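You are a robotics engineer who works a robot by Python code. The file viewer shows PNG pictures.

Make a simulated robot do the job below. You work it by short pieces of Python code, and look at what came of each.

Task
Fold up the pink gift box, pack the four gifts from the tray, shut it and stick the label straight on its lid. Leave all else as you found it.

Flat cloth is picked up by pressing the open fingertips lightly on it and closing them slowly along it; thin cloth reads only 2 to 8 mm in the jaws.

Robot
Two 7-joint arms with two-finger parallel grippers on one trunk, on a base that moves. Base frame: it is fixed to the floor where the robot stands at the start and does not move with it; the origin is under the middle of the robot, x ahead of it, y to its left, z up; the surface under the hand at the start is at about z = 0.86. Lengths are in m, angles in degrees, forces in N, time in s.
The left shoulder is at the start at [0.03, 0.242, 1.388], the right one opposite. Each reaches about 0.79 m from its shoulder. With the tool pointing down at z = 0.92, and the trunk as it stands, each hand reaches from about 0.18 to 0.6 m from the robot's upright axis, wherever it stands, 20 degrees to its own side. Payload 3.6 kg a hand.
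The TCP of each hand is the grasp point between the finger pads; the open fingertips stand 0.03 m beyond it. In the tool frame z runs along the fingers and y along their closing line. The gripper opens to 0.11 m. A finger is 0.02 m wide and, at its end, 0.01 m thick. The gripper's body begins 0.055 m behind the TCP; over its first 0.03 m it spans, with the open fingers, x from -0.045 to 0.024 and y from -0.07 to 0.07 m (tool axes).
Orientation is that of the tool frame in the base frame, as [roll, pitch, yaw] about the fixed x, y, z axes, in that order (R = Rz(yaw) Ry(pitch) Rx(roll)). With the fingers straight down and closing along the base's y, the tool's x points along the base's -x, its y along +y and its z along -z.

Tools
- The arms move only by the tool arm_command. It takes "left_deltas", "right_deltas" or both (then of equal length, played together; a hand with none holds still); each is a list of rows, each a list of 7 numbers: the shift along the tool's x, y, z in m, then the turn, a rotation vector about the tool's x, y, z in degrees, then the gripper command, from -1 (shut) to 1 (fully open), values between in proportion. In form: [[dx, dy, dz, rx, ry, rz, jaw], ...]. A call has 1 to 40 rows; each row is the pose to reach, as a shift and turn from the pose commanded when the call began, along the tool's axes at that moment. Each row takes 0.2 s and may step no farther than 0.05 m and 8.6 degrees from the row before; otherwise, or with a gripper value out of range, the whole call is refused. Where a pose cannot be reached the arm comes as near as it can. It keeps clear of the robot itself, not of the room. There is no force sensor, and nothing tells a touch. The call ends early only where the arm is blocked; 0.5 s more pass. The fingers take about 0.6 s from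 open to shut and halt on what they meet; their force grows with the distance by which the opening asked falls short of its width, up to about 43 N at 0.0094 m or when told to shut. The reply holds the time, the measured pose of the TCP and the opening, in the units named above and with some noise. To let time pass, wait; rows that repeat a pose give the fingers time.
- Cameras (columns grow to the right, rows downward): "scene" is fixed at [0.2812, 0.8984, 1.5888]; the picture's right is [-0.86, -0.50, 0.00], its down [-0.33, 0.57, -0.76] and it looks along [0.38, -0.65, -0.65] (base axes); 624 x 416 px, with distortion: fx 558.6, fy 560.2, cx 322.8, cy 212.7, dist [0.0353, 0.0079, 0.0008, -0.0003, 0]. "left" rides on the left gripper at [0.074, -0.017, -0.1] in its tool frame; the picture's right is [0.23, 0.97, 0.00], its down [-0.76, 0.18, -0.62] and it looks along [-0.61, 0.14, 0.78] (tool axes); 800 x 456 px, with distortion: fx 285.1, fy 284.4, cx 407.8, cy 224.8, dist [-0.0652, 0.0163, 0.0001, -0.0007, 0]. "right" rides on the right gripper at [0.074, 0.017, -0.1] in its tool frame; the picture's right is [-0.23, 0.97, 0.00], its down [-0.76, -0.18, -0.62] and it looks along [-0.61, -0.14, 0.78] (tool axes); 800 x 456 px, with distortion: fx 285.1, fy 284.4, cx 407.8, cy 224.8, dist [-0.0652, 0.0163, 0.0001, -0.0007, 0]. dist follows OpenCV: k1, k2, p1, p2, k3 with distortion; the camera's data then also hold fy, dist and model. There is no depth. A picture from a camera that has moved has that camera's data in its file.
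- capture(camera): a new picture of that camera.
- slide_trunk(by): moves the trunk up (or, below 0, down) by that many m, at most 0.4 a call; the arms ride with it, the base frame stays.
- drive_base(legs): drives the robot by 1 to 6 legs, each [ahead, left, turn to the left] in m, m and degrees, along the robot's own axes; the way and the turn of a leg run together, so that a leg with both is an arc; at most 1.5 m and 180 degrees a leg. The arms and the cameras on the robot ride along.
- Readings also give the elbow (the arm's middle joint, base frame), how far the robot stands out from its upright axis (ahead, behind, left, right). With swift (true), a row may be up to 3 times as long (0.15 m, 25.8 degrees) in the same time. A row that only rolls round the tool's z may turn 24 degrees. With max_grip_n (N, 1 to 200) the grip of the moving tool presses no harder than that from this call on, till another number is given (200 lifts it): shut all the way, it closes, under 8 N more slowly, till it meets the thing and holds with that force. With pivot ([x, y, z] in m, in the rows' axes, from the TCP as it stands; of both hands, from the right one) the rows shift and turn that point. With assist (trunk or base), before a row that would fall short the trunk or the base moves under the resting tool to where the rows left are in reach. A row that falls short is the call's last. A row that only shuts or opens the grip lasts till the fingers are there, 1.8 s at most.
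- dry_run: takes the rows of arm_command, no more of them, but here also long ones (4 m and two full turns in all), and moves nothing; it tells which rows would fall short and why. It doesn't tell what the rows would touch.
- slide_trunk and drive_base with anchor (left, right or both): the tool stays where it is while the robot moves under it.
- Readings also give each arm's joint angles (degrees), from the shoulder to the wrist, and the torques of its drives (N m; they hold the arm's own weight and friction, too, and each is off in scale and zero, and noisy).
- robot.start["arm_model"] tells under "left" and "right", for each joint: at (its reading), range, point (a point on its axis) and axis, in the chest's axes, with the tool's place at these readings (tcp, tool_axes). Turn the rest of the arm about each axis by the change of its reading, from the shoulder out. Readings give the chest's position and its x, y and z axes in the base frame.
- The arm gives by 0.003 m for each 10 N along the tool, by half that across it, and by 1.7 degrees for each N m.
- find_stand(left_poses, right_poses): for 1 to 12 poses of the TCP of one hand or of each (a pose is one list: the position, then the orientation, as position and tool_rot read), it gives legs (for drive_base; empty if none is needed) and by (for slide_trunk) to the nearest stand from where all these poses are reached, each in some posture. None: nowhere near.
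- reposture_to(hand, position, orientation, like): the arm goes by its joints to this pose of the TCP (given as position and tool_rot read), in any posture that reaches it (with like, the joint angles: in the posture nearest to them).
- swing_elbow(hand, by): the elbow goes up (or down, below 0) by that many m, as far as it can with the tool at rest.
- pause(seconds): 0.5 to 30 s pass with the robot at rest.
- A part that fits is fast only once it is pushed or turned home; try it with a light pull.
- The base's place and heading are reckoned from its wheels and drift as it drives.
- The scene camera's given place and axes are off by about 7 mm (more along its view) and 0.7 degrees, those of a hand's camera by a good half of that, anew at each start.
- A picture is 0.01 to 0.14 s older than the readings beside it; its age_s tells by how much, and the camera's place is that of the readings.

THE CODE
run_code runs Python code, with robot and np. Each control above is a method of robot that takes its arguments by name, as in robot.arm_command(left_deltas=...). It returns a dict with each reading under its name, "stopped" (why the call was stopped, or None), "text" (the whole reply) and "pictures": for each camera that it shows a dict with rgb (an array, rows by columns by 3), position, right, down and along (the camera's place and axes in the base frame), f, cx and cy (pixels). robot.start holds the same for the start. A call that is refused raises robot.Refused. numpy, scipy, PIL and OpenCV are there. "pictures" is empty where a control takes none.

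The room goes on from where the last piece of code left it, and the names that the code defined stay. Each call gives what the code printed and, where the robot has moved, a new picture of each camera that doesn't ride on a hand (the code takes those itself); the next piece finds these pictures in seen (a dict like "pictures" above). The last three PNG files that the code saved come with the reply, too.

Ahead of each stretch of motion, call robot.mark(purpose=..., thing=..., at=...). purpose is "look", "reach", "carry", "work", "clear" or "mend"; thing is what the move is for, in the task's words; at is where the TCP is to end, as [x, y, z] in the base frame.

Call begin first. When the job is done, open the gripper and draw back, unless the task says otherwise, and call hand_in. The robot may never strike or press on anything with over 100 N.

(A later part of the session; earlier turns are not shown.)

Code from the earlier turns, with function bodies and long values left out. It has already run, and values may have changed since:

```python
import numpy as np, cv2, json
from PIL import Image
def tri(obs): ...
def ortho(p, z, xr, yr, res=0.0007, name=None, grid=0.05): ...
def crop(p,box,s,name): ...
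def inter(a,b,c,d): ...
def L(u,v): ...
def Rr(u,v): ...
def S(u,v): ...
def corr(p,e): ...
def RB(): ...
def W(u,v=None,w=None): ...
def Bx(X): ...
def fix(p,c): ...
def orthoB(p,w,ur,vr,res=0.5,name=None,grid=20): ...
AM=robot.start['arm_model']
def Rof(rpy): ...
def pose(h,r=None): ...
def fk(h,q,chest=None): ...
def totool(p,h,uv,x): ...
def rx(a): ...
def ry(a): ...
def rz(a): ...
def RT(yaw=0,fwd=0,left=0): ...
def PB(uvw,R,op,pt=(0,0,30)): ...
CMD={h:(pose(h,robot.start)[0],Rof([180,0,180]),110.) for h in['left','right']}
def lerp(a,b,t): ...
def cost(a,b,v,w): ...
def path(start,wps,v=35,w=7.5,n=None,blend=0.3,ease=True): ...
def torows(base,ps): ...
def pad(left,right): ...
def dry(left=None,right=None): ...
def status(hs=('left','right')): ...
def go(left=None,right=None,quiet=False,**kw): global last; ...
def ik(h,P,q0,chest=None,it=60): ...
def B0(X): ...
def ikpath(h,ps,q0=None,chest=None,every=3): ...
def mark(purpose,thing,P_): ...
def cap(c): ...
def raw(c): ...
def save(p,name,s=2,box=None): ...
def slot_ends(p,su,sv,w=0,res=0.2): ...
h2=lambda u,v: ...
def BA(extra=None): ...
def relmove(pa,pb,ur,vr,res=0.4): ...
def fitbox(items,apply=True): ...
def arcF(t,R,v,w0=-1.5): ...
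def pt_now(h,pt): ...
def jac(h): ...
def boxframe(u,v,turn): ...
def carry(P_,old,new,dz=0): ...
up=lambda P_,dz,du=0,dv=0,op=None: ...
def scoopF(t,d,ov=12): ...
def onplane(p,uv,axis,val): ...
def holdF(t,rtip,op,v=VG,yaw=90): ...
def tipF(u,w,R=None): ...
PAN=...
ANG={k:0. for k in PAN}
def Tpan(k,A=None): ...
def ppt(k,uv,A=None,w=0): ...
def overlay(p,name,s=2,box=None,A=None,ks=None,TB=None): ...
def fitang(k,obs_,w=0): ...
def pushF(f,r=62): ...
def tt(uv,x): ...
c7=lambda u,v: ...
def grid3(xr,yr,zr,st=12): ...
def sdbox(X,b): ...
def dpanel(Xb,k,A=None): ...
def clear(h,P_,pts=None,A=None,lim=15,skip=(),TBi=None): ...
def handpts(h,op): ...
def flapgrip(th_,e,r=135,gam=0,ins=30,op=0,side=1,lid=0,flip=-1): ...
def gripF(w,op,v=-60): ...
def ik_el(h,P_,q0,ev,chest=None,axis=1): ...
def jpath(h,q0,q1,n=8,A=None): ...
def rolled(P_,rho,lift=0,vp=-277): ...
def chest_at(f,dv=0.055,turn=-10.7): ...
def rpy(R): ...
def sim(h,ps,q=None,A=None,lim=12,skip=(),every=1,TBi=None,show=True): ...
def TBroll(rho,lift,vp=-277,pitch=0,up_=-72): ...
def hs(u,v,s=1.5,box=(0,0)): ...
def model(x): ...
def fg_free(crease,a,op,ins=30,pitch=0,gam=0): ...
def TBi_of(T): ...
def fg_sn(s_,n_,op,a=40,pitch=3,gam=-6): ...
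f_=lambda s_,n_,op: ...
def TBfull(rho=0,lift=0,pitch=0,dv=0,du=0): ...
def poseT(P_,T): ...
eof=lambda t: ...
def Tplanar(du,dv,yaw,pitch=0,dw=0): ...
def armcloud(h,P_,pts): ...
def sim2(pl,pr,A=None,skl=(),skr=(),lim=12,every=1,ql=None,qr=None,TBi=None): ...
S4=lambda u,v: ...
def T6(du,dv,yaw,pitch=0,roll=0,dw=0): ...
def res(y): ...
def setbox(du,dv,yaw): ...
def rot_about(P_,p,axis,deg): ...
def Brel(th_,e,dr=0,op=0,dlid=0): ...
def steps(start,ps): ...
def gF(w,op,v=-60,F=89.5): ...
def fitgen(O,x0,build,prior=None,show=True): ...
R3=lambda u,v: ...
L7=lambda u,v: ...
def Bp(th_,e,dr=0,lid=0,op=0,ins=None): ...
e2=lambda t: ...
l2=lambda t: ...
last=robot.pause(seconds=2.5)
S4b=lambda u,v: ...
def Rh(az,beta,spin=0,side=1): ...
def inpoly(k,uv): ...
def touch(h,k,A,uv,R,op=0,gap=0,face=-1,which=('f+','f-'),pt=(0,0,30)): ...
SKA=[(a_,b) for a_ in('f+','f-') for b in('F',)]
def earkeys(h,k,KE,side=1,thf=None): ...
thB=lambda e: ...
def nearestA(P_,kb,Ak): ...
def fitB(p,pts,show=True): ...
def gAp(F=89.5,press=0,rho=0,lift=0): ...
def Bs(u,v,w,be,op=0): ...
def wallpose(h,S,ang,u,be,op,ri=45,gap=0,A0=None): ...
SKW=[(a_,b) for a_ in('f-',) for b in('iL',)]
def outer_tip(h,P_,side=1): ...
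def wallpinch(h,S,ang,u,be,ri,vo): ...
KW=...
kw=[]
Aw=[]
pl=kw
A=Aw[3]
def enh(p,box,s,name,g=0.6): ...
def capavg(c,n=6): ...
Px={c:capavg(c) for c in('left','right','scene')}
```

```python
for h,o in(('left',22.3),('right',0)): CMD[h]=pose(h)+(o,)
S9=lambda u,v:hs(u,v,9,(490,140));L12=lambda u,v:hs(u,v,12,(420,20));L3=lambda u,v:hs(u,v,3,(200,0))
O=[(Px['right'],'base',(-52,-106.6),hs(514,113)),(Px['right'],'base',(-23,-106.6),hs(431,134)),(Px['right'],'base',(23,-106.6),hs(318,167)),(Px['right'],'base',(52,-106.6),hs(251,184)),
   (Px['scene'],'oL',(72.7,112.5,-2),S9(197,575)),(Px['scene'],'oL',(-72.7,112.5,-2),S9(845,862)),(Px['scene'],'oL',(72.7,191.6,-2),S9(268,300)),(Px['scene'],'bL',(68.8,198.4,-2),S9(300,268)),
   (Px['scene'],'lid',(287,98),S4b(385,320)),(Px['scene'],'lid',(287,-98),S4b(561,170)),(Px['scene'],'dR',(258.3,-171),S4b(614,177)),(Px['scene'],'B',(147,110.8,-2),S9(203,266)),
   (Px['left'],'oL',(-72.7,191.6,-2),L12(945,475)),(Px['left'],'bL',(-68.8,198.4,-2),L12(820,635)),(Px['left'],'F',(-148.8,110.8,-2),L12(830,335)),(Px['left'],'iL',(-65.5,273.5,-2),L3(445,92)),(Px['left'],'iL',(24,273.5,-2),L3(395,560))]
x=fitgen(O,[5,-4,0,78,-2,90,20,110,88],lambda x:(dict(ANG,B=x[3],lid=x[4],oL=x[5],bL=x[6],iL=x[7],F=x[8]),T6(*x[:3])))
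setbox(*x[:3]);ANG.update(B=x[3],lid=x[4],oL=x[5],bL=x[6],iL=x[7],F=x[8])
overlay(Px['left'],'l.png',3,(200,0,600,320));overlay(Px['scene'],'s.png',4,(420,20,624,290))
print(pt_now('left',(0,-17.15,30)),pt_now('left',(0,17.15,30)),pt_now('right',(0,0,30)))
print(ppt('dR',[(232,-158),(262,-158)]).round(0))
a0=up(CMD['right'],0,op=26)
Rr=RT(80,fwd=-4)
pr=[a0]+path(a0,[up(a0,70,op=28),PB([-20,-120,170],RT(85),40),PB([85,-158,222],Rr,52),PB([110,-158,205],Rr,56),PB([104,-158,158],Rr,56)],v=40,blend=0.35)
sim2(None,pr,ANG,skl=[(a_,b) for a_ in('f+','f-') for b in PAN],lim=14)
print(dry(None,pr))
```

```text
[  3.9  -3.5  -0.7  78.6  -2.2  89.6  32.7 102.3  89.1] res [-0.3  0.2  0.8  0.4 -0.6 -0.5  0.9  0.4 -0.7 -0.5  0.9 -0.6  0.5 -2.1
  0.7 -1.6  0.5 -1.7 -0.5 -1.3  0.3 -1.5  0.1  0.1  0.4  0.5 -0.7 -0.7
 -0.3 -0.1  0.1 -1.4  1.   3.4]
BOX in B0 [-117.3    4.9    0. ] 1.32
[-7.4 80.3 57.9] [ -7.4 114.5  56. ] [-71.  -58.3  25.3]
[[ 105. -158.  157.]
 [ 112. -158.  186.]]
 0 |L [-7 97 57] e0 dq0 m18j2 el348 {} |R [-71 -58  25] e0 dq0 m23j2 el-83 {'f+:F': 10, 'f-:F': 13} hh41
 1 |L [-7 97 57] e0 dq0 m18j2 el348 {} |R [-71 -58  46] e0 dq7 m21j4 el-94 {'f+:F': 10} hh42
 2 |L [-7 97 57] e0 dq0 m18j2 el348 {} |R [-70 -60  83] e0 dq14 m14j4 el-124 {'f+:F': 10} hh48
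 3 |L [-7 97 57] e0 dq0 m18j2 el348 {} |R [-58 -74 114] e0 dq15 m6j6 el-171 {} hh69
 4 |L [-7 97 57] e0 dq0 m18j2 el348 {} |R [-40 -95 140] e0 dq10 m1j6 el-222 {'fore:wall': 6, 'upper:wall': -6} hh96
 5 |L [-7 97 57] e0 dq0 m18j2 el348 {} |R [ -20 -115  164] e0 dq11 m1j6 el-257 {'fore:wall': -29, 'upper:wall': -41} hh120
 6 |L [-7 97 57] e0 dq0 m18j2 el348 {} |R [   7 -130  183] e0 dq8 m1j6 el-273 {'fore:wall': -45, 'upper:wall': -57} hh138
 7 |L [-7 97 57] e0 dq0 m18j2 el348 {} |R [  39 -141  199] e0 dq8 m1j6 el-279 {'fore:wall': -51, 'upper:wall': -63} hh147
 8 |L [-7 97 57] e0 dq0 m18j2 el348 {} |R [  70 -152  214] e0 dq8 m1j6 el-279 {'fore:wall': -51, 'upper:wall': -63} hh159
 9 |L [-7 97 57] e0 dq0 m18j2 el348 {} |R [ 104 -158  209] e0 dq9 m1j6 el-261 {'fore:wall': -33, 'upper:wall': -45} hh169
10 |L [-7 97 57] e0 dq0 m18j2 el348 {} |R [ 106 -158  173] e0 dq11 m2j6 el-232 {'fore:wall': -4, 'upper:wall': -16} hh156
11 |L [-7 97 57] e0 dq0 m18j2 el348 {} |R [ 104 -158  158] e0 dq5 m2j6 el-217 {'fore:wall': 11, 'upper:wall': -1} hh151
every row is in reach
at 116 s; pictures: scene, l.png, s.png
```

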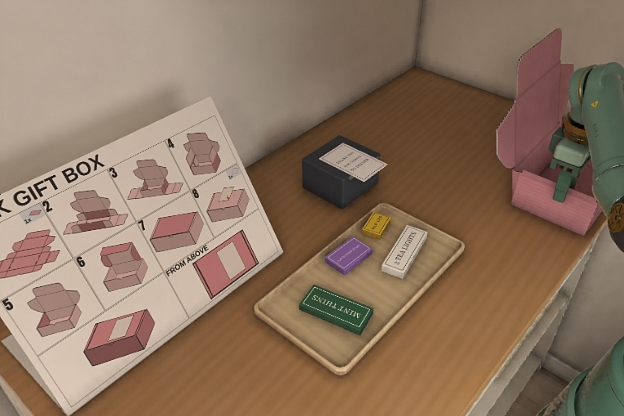

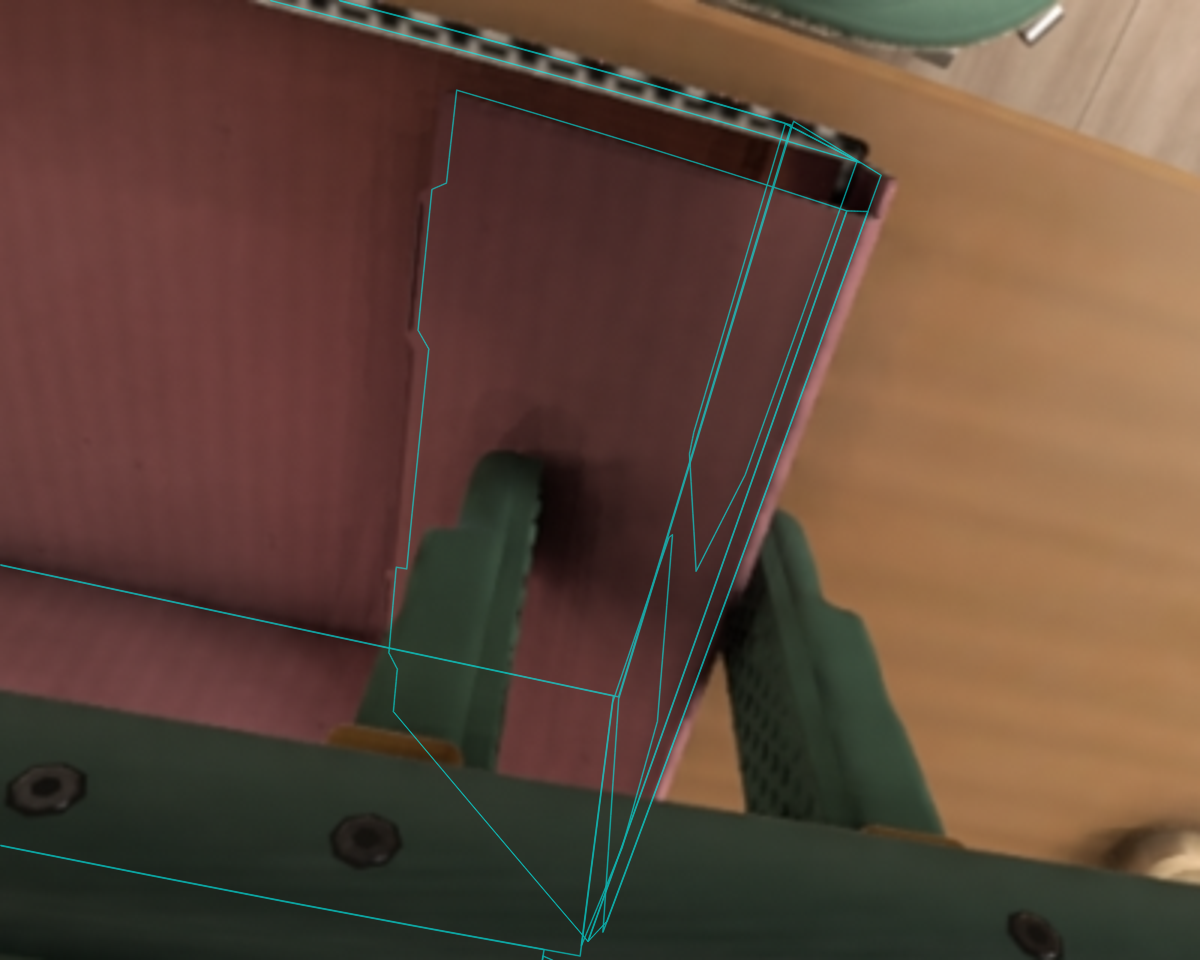

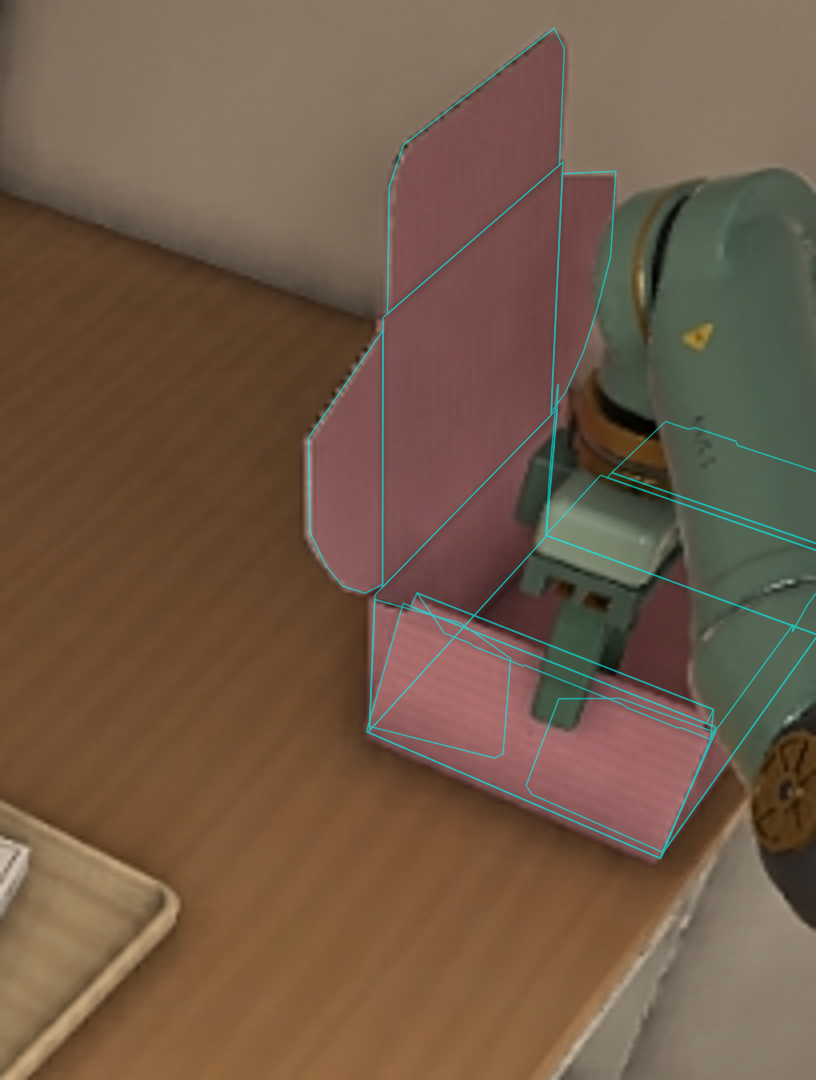

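```python
def hookflap(th_,R,v=-150,ins=26,gap=0,op=0):
    "closed fingers over the top edge of the right dust flap, underside touching it"
    A=dict(ANG,B=th_);r_=np.interp(abs(v),(102.5,171),(281,258.3));E=ppt('dR',[(np.interp(abs(vv),(102.5,171),(281,258.3)),vv) for vv in np.linspace(v-22,v+22,45)],A,-2)
    Rb=RB().T@R;z=Rb[:,2];n=np.cross([0,1,0],z);n=n/np.linalg.norm(n);n=n if n[0]>0 else -n
    e0=ppt('dR',(r_,v),A,-2)[0];hp=handpts('right',op);X=np.vstack([hp['f+'],hp['f-']])-[0,0,30]
    X=X[np.abs(X[:,2]+ins)<8]@Rb.T
    off=max((E[np.argmin(np.abs(E[:,1]-(v+x_[1])))]-e0-x_)@n for x_ in X)
    return PB(e0+ins*z+(off+gap)*n,R,op),A
def elb(h,ps,q=None):
    q=np.array(last[h+'_joint angles'] if q is None else q,float);rg=np.array(AM[h]['range']);ev=[];mg=[];em=0
    for P_ in ps:
        q,e,pts=ik(h,P_,q);ev.append(B0(pts[3])[1]);mg.append(np.minimum(q-rg[:,0],rg[:,1]-q).min());em=max(em,e)
    return f'elbow v {min(ev):.0f}..{max(ev):.0f} end {ev[-1]:.0f} margin {min(mg):.0f} err {em*1000:.1f} q {q.round(0)}'
for yaw in(90,60,30,0):
    for fw in(30,42,55):
        R=RT(yaw,fwd=fw);H0,_=hookflap(78.6,R,gap=10);H1,_=hookflap(93,R)
        ps=path(a0,[up(a0,66,op=28),up(H0,25,du=-45,op=0),H0,H1],v=40)
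        print(yaw,fw,len(ps),elb('right',ps))
```

```text
90 30 11 elbow v -137..-94 end -106 margin 12 err 0.0 q [  3.   3.  11. 126. 147. 122.  40.]
90 42 11 elbow v -126..-64 end -64 margin 6 err 0.0 q [ -3.  -5.  17. 130. 158. 101.  42.]
90 55 12 elbow v -120..26 end 26 margin 0 err 32.0 q [ -2. -23.  29. 132. 164.  87.  25.]
60 30 11 elbow v -126..-57 end -57 margin 12 err 0.0 q [  6.  -6.  17. 126. 139. 124.  58.]
60 42 12 elbow v -119..-19 end -19 margin 9 err 0.0 q [  0. -14.  23. 130. 154. 103.  61.]
60 55 13 elbow v -119..26 end 26 margin 0 err 32.2 q [ -2. -23.  29. 132. 164.  87.  55.]
30 30 14 elbow v -120..-17 end -17 margin 9 err 0.0 q [  9. -14.  23. 126. 134. 124.  79.]
30 42 14 elbow v -119..5 end 5 margin 4 err 0.0 q [  3. -19.  26. 130. 152. 104.  85.]
30 55 15 elbow v -118..26 end 26 margin 0 err 31.5 q [ -2. -23.  29. 132. 164.  87.  85.]
0 30 17 elbow v -119..4 end 4 margin 5 err 0.0 q [ 10. -18.  26. 126. 132. 123. 105.]
0 42 18 elbow v -118..15 end 15 margin 2 err 0.0 q [  3. -21.  28. 130. 152. 104. 112.]
0 55 18 elbow v -117..26 end 26 margin 0 err 34.0 q [ -3. -23.  29. 132. 164.  86. 116.]
at 116 s; pictures: none, as the robot has not moved
```

```python
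R=RT(90,fwd=30);H0,_=hookflap(78.6,R,v=-152,gap=9,ins=30);H1,_=hookflap(86,R,v=-152,ins=30);H2,AH=hookflap(93.5,R,v=-152,ins=30)
print(Bx(H0[0]+H0[1]@[0,0,.03]).round(0),Bx(H2[0]+H2[1]@[0,0,.03]).round(0))
Lr=PB([-7.4,115.3,60],Rh(0,5,90),43,pt=(0,21.5,30))
pl=[lerp(CMD['left'],Lr,0.5)[:2]+(38,),Lr]
w_=up(H0,48,du=-16,op=0)
pr=[CMD['right'],CMD['right'],a0]+path(a0,[up(a0,66,op=28),up(w_,-8,du=-50,op=10),w_,H0],v=38,blend=0.35,ease=False)
n1=len(pr);pr+=path(H0,[H1,H2],v=12)+[H2]
As=[ANG]*n1+[AH]*(len(pr)-n1)
sim2(pl,pr,As,skl=[(a_,b) for a_ in('f+','f-') for b in PAN],lim=16)
print(steps(CMD['right'],pr).max(0),dry(pl,pr))
```

```text
[ 152. -152.  174.] [  94. -152.  174.]
 0 |L [-7 96 59] e0 dq1 m18j2 el349 {} |R [-71 -58  25] e0 dq0 m23j2 el-83 {'f+:F': 0, 'f-:F': 0} hh40
 1 |L [-7 94 62] e0 dq1 m18j2 el351 {} |R [-71 -58  25] e0 dq0 m23j2 el-83 {'f+:F': 0, 'f-:F': 0} hh40
 2 |L [-7 94 62] e0 dq0 m18j2 el351 {} |R [-71 -58  25] e0 dq0 m23j2 el-83 {'f+:F': 10, 'f-:F': 13} hh40
 3 |L [-7 94 62] e0 dq0 m18j2 el351 {} |R [-71 -58  62] e0 dq13 m18j4 el-105 {'f+:F': 10, 'f-:F': 15} hh42
 4 |L [-7 94 62] e0 dq0 m18j2 el351 {} |R [-59 -66  94] e0 dq9 m13j4 el-128 {} hh55
 5 |L [-7 94 62] e0 dq0 m18j2 el351 {} |R [-34 -80 119] e0 dq3 m11j4 el-139 {} hh73
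 6 |L [-7 94 62] e0 dq0 m18j2 el351 {} |R [ -7 -96 140] e0 dq4 m10j4 el-142 {} hh94
 7 |L [-7 94 62] e0 dq0 m18j2 el351 {} |R [  20 -113  162] e0 dq4 m10j4 el-143 {} hh113
 8 |L [-7 94 62] e0 dq0 m18j2 el351 {} |R [  48 -129  183] e0 dq4 m11j4 el-141 {} hh130
 9 |L [-7 94 62] e0 dq0 m18j2 el351 {} |R [  76 -144  204] e0 dq4 m13j4 el-139 {} hh148
10 |L [-7 94 62] e0 dq0 m18j2 el351 {} |R [ 109 -152  218] e0 dq5 m17j4 el-137 {} hh158
11 |L [-7 94 62] e0 dq0 m18j2 el351 {} |R [ 140 -152  209] e0 dq7 m20j5 el-123 {} hh155
12 |L [-7 94 62] e0 dq0 m18j2 el351 {} |R [ 152 -152  174] e0 dq11 m18j5 el-98 {'f+:dR': 9, 'body:tuck': 10} hh135
13 |L [-7 94 62] e0 dq0 m18j2 el351 {} |R [ 147 -152  174] e0 dq1 m18j5 el-98 {'body:lid': 10, 'body:tuck': 5, 'body:dR': 15} hh137
14 |L [-7 94 62] e0 dq0 m18j2 el351 {} |R [ 137 -152  174] e0 dq2 m18j5 el-99 {'body:lid': 14, 'body:tuck': 5} hh139
15 |L [-7 94 62] e0 dq0 m18j2 el351 {} |R [ 127 -152  174] e0 dq2 m18j5 el-100 {'body:tuck': 5} hh142
16 |L [-7 94 62] e0 dq0 m18j2 el351 {} |R [ 117 -152  174] e0 dq2 m17j5 el-100 {'body:tuck': 6} hh144
17 |L [-7 94 62] e0 dq0 m18j2 el351 {} |R [ 108 -152  174] e0 dq2 m17j5 el-101 {'f+:dR': 11, 'body:tuck': 10} hh144
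18 |L [-7 94 62] e0 dq0 m18j2 el351 {} |R [  98 -152  174] e0 dq2 m17j5 el-101 {'f+:dR': 4, 'body:tuck': 10} hh144
19 |L [-7 94 62] e0 dq0 m18j2 el351 {} |R [  94 -152  174] e0 dq1 m17j5 el-102 {'f+:dR': 1, 'f-:dR': 14, 'body:tuck': 10} hh144
20 |L [-7 94 62] e0 dq0 m18j2 el351 {} |R [  94 -152  174] e0 dq0 m17j5 el-102 {'f+:dR': 1, 'f-:dR': 14, 'body:tuck': 10} hh144
[36.22432758  4.82938855] every row is in reach
at 116 s; pictures: scene
```

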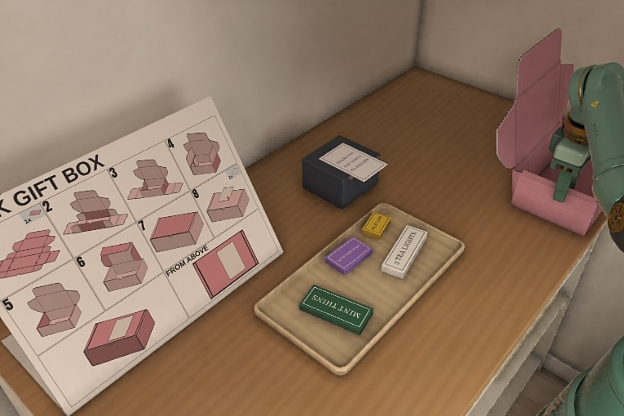

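```python
H0,_=hookflap(78.6,R,v=-155,gap=9,ins=30);H1,_=hookflap(86,R,v=-155,ins=30);H2,AH=hookflap(93.5,R,v=-155,ins=30)
w_=up(H0,48,du=-16,op=0)
pr=[CMD['right'],CMD['right'],a0]+path(a0,[up(a0,72,op=28),up(w_,-8,du=-50,op=10),w_,H0],v=38,blend=0.3,ease=False)
pr+=path(H0,[H1,H2],v=14)+[H2]
mark('mend','back wall of the pink gift box: pull it upright so its ear clears the fold',H2)
go(pl,pr)
Py={c:cap(c) for c in('left','right','scene')}
A=dict(ANG,B=90,lid=0,bL=45,iL=73)
overlay(Py['left'],'l.png',3,(200,0,600,320),A=A);overlay(Py['scene'],'s.png',4,(420,20,624,290),A=A);enh(Py['scene'],(490,140,620,250),9,'r.png',0.8)
```

```text
left: tip [-10.7  95.8  61.9] err(mm,box) [-3.2  1.5  0. ] rot err [0.7  0.1  0.07] open 43.5/43.0 elbow0 [-296.  348.  237.]
   q [20.1, -5.1, -53.7, 89.4, 58.9, -125.4, 101.9] tq [7.24, -4.81, 2.37, 4.85, 0.08, 0.2, -0.18]
right: tip [  92.7 -152.1  171.5] err(mm,box) [-1.3  2.8 -2. ] rot err [-0.1  -0.2   0.57] open 0.0/0.0 elbow0 [-375.  -98.  215.]
   q [2.7, 1.6, 12.7, 125.1, 147.5, 119.9, 38.2] tq [5.74, 2.11, 0.11, 5.63, 0.14, -0.33, -0.04]
at 121 s; pictures: scene, l.png, s.png, r.png
```

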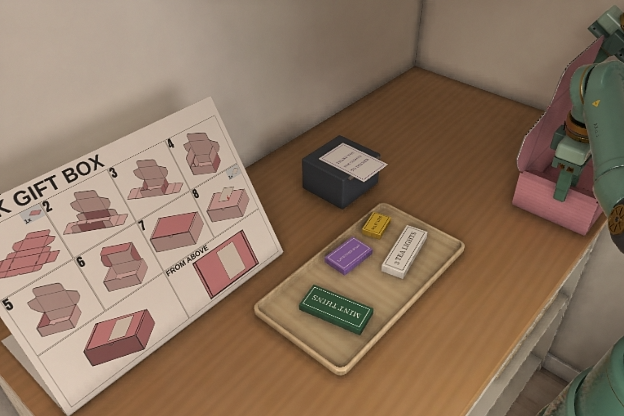

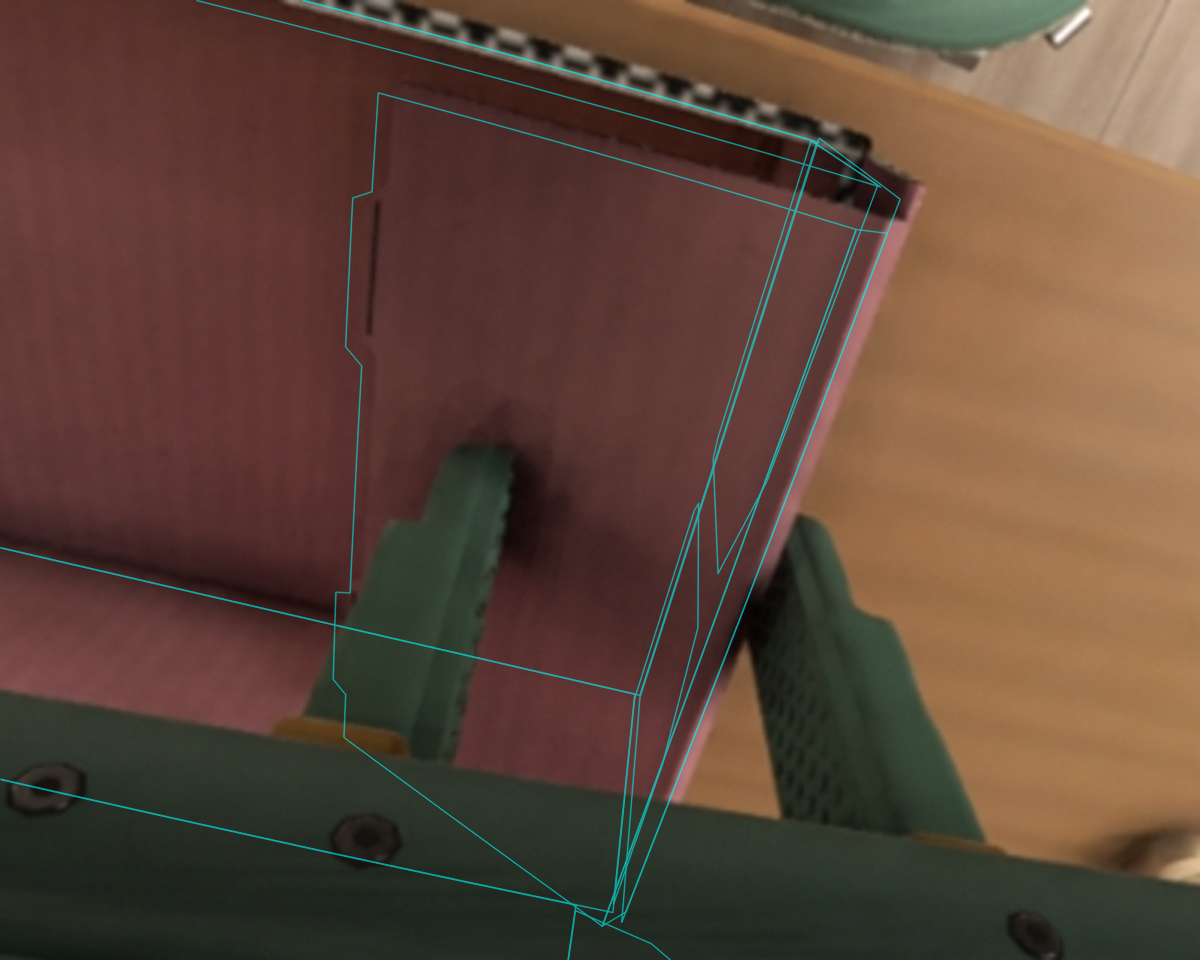

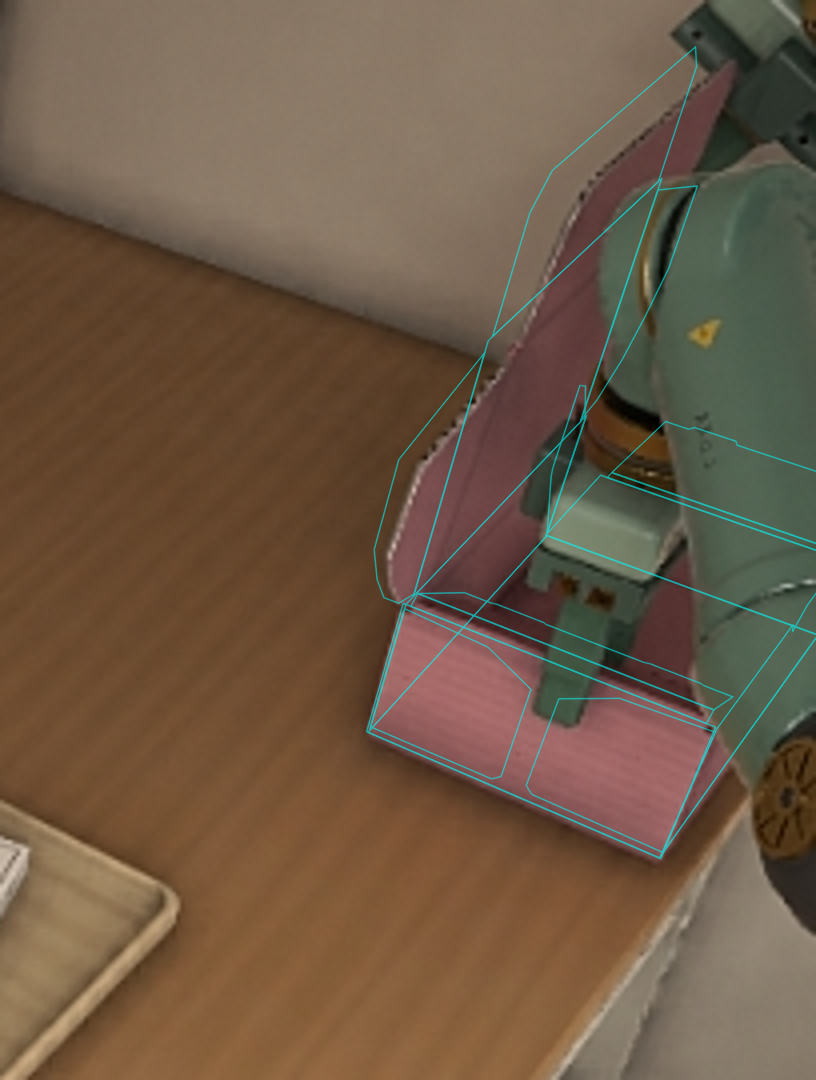

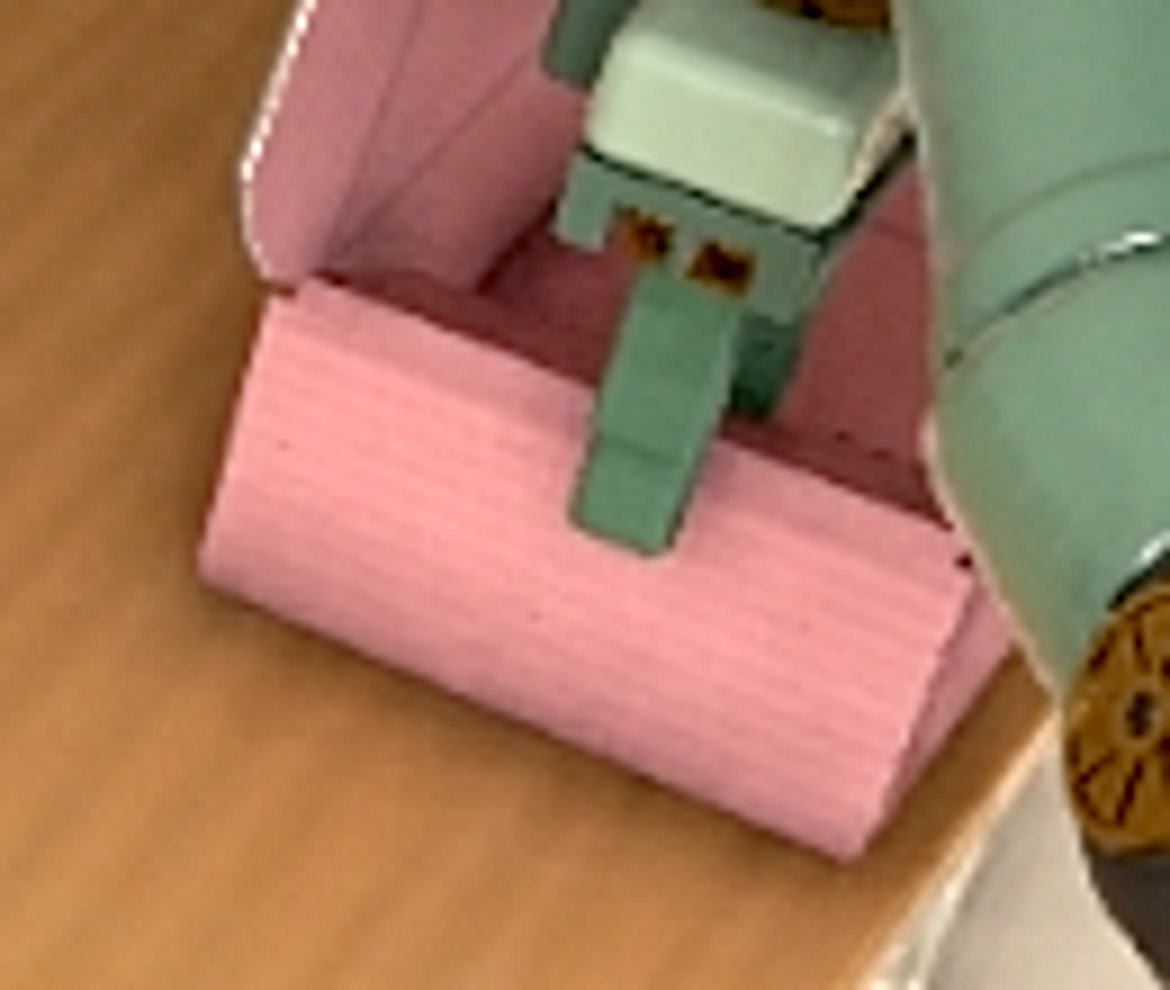

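```python
c=CMD['left'];CMD['left']=(c[0]+RB()@np.array([-2.8,0.8,0])/1000,c[1],c[2])
ANG.update(B=90,lid=1)
KW=[((90,63,57),-10,5,45,115),((90,68,62),-10,4,46,114.5),((90,73,67),-10,2.5,47,114.3)]
kw=[];Aw=[]
for ang,u,be,ri,vo in KW:
    P_,A,c=wallpinch('left','L',ang,u,be,ri,vo);kw.append(P_);Aw.append(A);print(ang,'contact r',c,'tip',Bx(P_[0]+P_[1]@[0,0,.03]).round(0),'op',round(P_[2],1),'outer',outer_tip('left',P_))
pl=[PB([-10,114.8,55],Rh(0,4.5,90),43,pt=(0,21.5,30)),PB([-10,114.5,50],Rh(0,4,90),40,pt=(0,20,30)),PB([-10,114.3,45],Rh(0,2.5,90),36.5,pt=(0,18.25,30))]
pl+=[pl[-1]]
pr=[up(CMD['right'],0,du=4),up(CMD['right'],0,du=7)]
mark('work','left side wall of the pink gift box: roll it over',pl[-1])
go(pl,pr)
Pz={c:cap(c) for c in('left','scene')}
A=dict(ANG,bL=50,iL=95)
overlay(Pz['left'],'l.png',3,(200,0,600,320),A=A);enh(Pz['scene'],(490,140,620,250),9,'s.png',0.8)
```

```text
(90, 63, 57) contact r 41 tip [-10.  93.  61.] op 45.2 outer [-10.  115.   59.5]
(90, 68, 62) contact r 42 tip [-10.  93.  54.] op 42.2 outer [-10.  114.5  53. ]
(90, 73, 67) contact r 44 tip [-10.  95.  48.] op 38.1 outer [-10.  114.3  47. ]
left: tip [-11.1  96.4  45.1] err(mm,box) [-1.2  0.1 -0.7] rot err [ 0.6  -0.1  -0.03] open 36.2/36.5 elbow0 [-295.  346.  240.]
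   q [20.7, -5.7, -55.3, 85.3, 56.3, -123.0, 101.0] tq [7.38, -4.67, 2.73, 4.61, -0.07, 0.1, -0.17]
right: tip [ 101.  -152.4  172.2] err(mm,box) [-0.   2.5 -1.3] rot err [-0.1  -0.2   0.57] open 0.0/0.0 elbow0 [-364.  -97.  213.]
   q [4.1, 1.6, 12.5, 123.6, 147.3, 119.6, 38.3] tq [5.94, 1.38, 0.33, 5.84, 0.1, -0.36, -0.04]
at 122 s; pictures: scene, l.png, s.png
```

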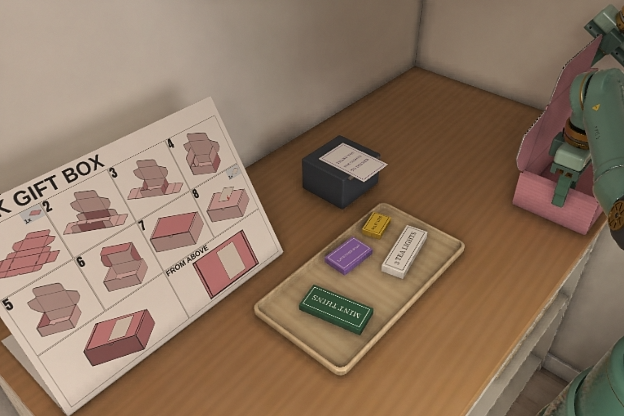

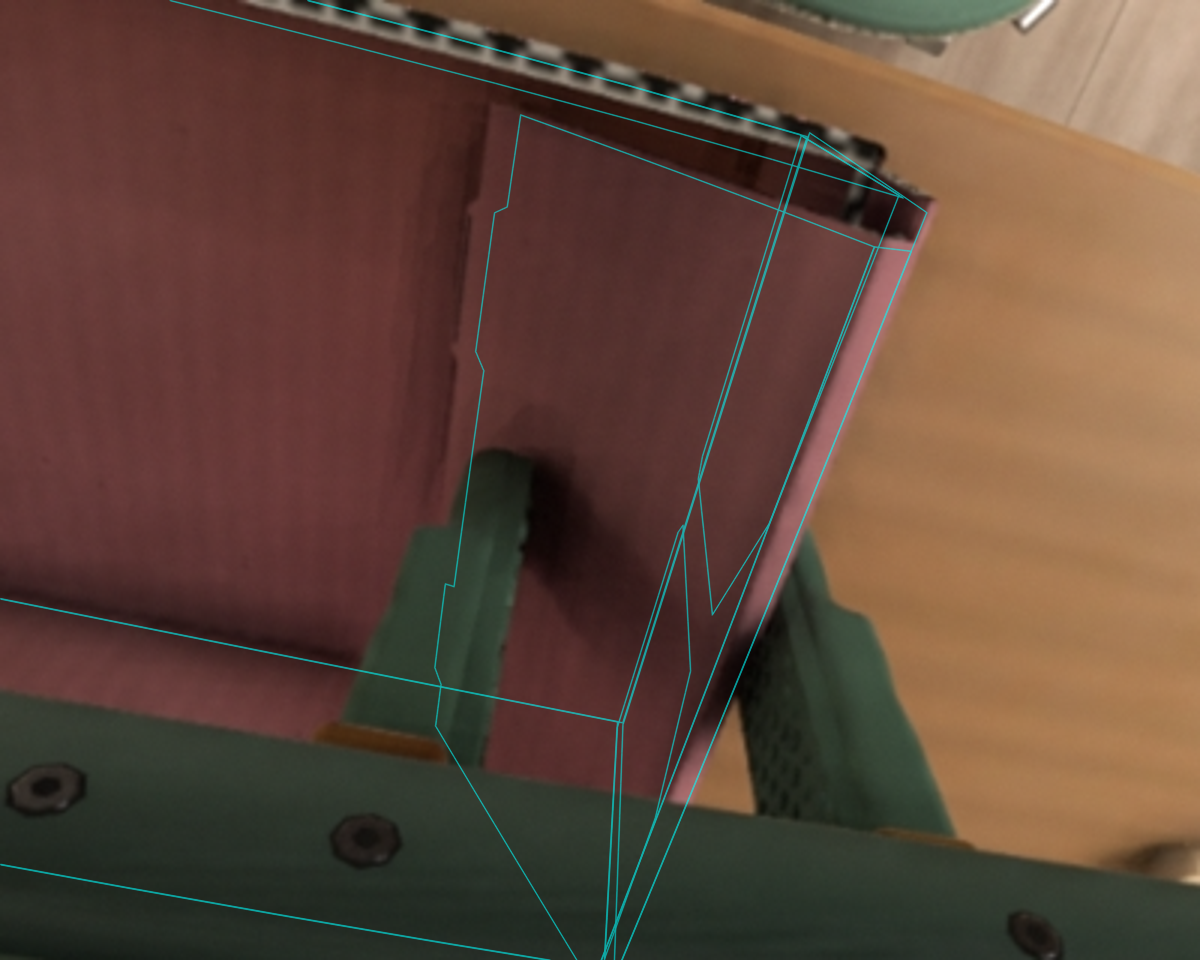

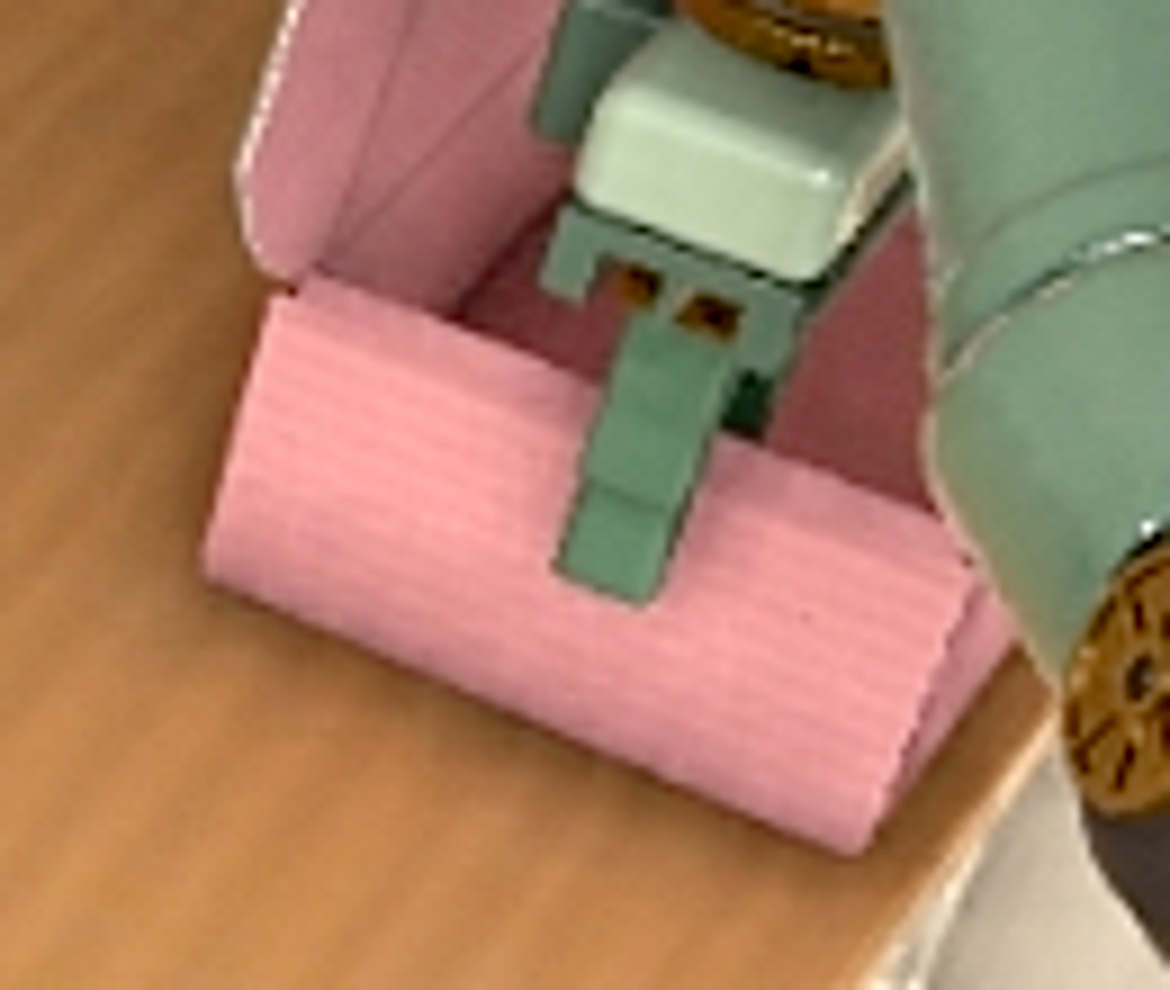

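```python
def pin(v,w,be,op,u=-8,side=1): return PB([u,side*v,w],Rh(0,be,90,side),op,pt=(0,(1 if (RB().T@Rh(0,be,90,side))[1,1]*side>0 else -1)*op/2,30))
pl=[pin(113.5,39,1,31,-9),pin(113,34,0,25),pin(112.7,30,0,19.5),pin(112.5,28,0,15),pin(112.5,28,0,15)]
mark('work','left side wall of the pink gift box: press the inner wall out against the ears',pl[-1])
go(pl)
Pa2={c:capavg(c,3) for c in('left','scene')}
A=dict(ANG,bL=70,iL=102)
overlay(Pa2['left'],'l.png',3,(200,0,600,320),A=A);enh(Pa2['left'],(330,0,560,220),5,'r.png');enh(Pa2['scene'],(490,140,620,250),9,'s.png',0.8)
```

```text
left: tip [-10.6 106.9  28. ] err(mm,box) [-2.6  1.4  0. ] rot err [0.8  0.   0.07] open 15.2/15.0 elbow0 [-293.  348.  241.]
   q [21.2, -5.5, -56.3, 81.8, 54.4, -120.9, 99.7] tq [7.1, -4.36, 2.43, 3.76, -0.23, -0.03, -0.2]
at 123 s; pictures: scene, l.png, r.png, s.png
```

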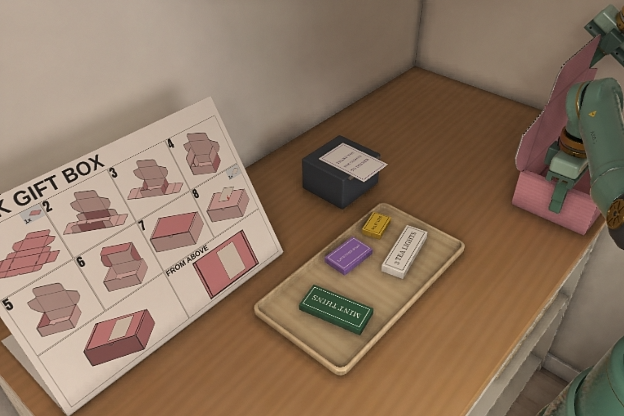

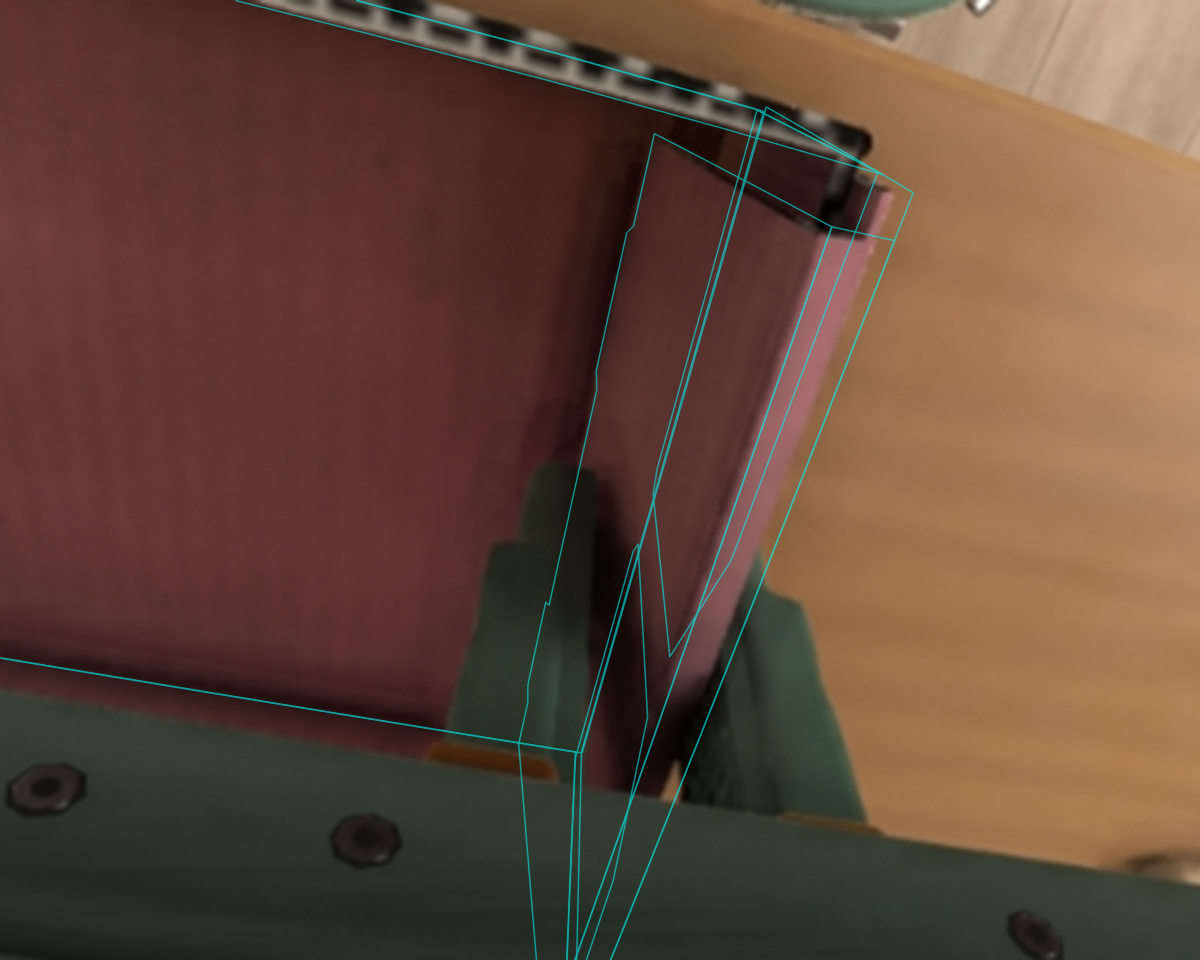

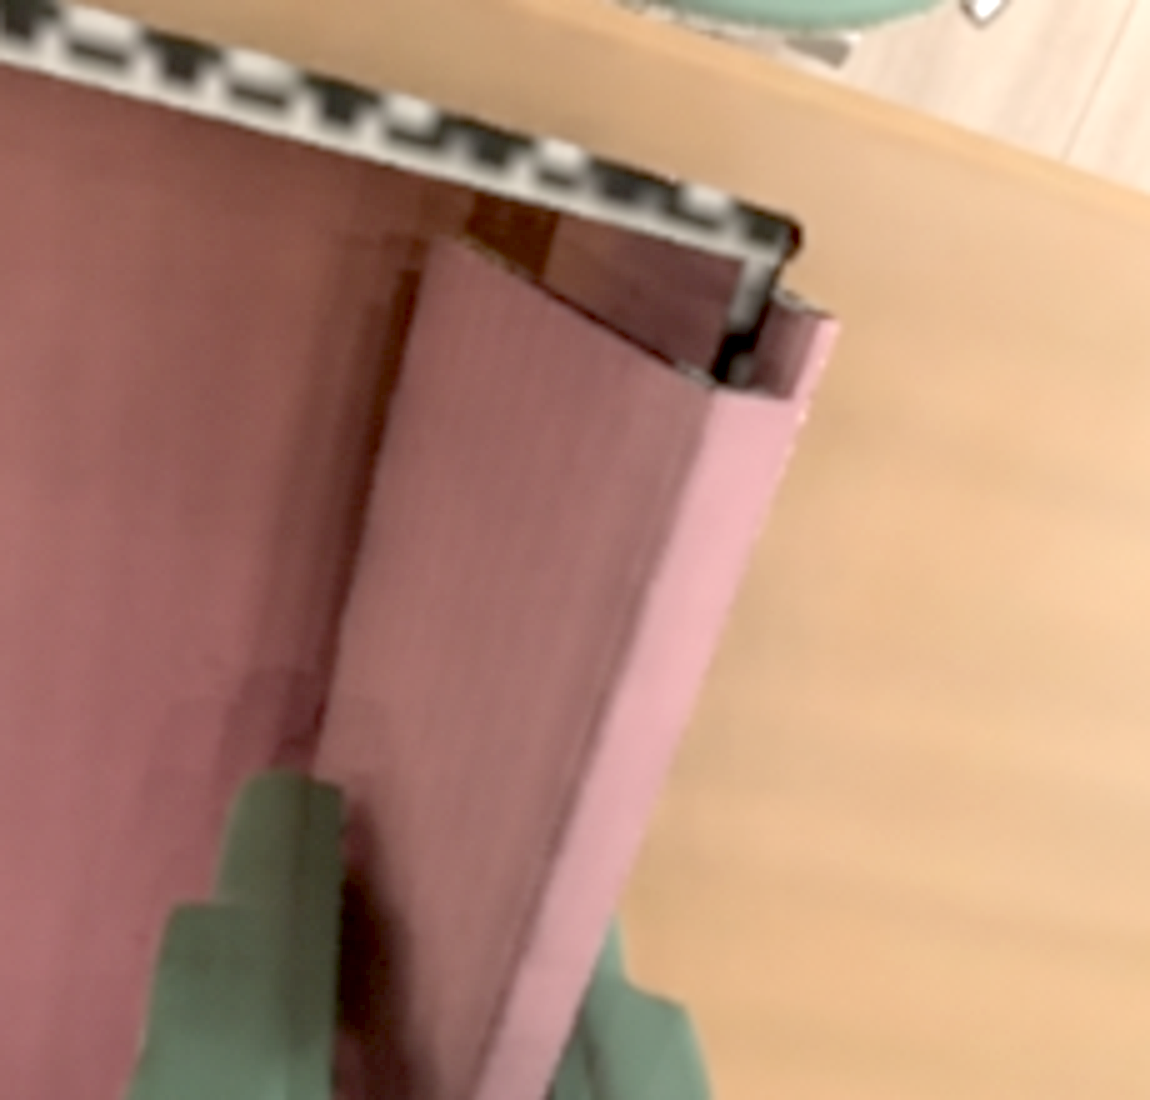

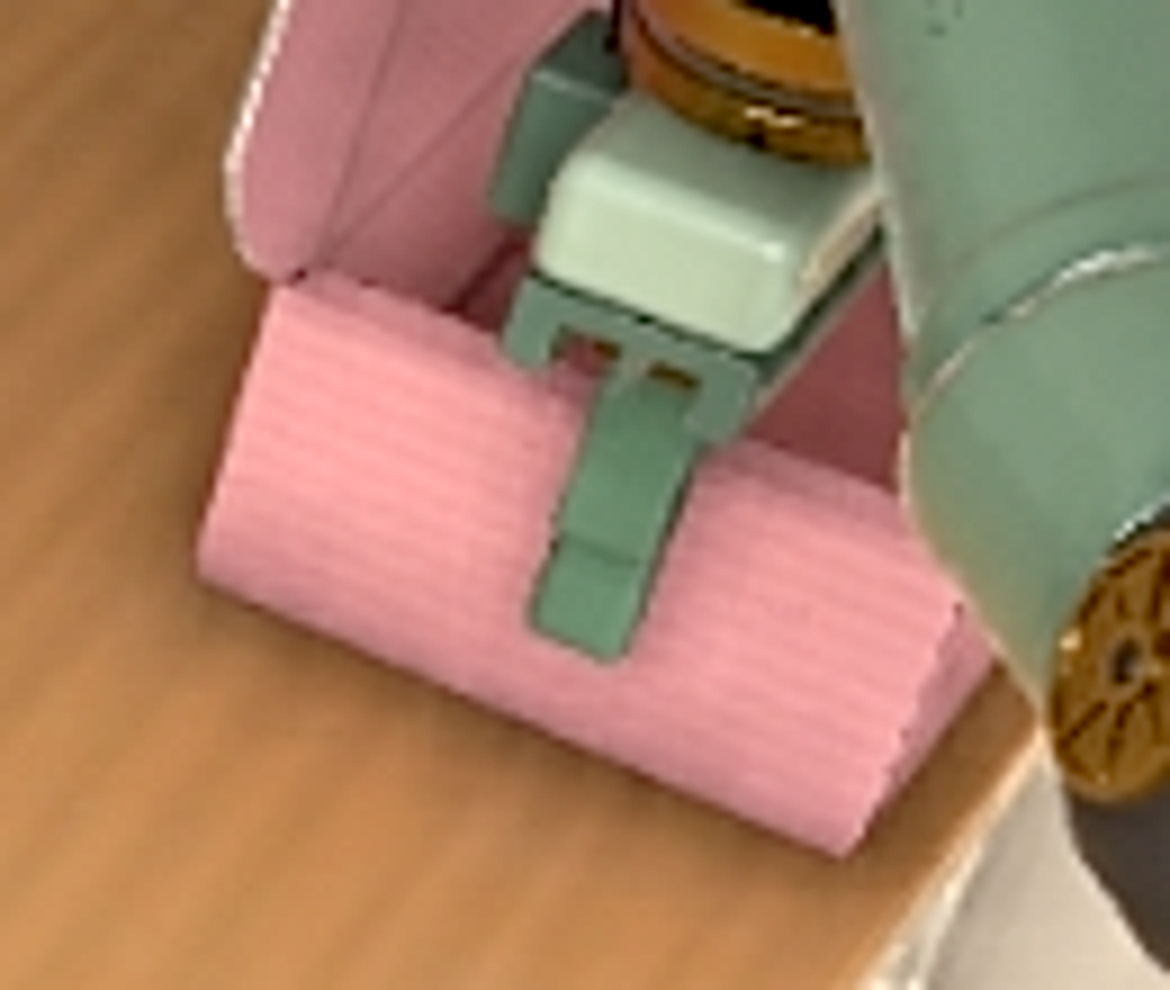

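```python
def pinc(v,w,op,u=-8,side=1): return PB([u,side*v,w],Rh(0,0,90,side),op)
pl=[pinc(107,28,10.5),pinc(108,27.5,6),pinc(108,25,6),pinc(108,22,2.5),pinc(108,19,2.5),pinc(108,19,2.5)]
mark('work','left side wall of the pink gift box: press its tabs into the slots',pl[-1])
go(pl);print(last['text'][-300:])
Pb2={c:capavg(c,3) for c in('left','scene')}
enh(Pb2['left'],(330,0,560,220),5,'r.png');enh(Pb2['scene'],(490,140,620,250),9,'s.png',0.8)
```

```text
left: tip [ -7.8 108.8  25.3] err(mm,box) [0.2 0.6 6.3] rot err [ 0.3  -0.   -0.13] open 8.1/2.5 elbow0 [-290.  349.  242.]
   q [21.2, -5.0, -56.1, 81.8, 54.4, -120.0, 98.9] tq [2.79, 0.78, 1.54, -0.01, -0.42, 0.19, -0.12]
 the tool's z of: [280.0, -10.0]
trunk travel left (down, up): [-0.502, 0.261]
robot x, y, heading: [0.0117, 0.0568, -10.6]
stands out: [0.433, 0.282, 0.302, 0.408]
chest position: [0.0185, 0.0531, 1.3883]
chest axes: [[0.9832, -0.1806, -0.0258], [0.1806, 0.9836, -0.0003], [0.0254, -0.0044, 0.9997]]
at 124 s; pictures: scene, r.png, s.png
```

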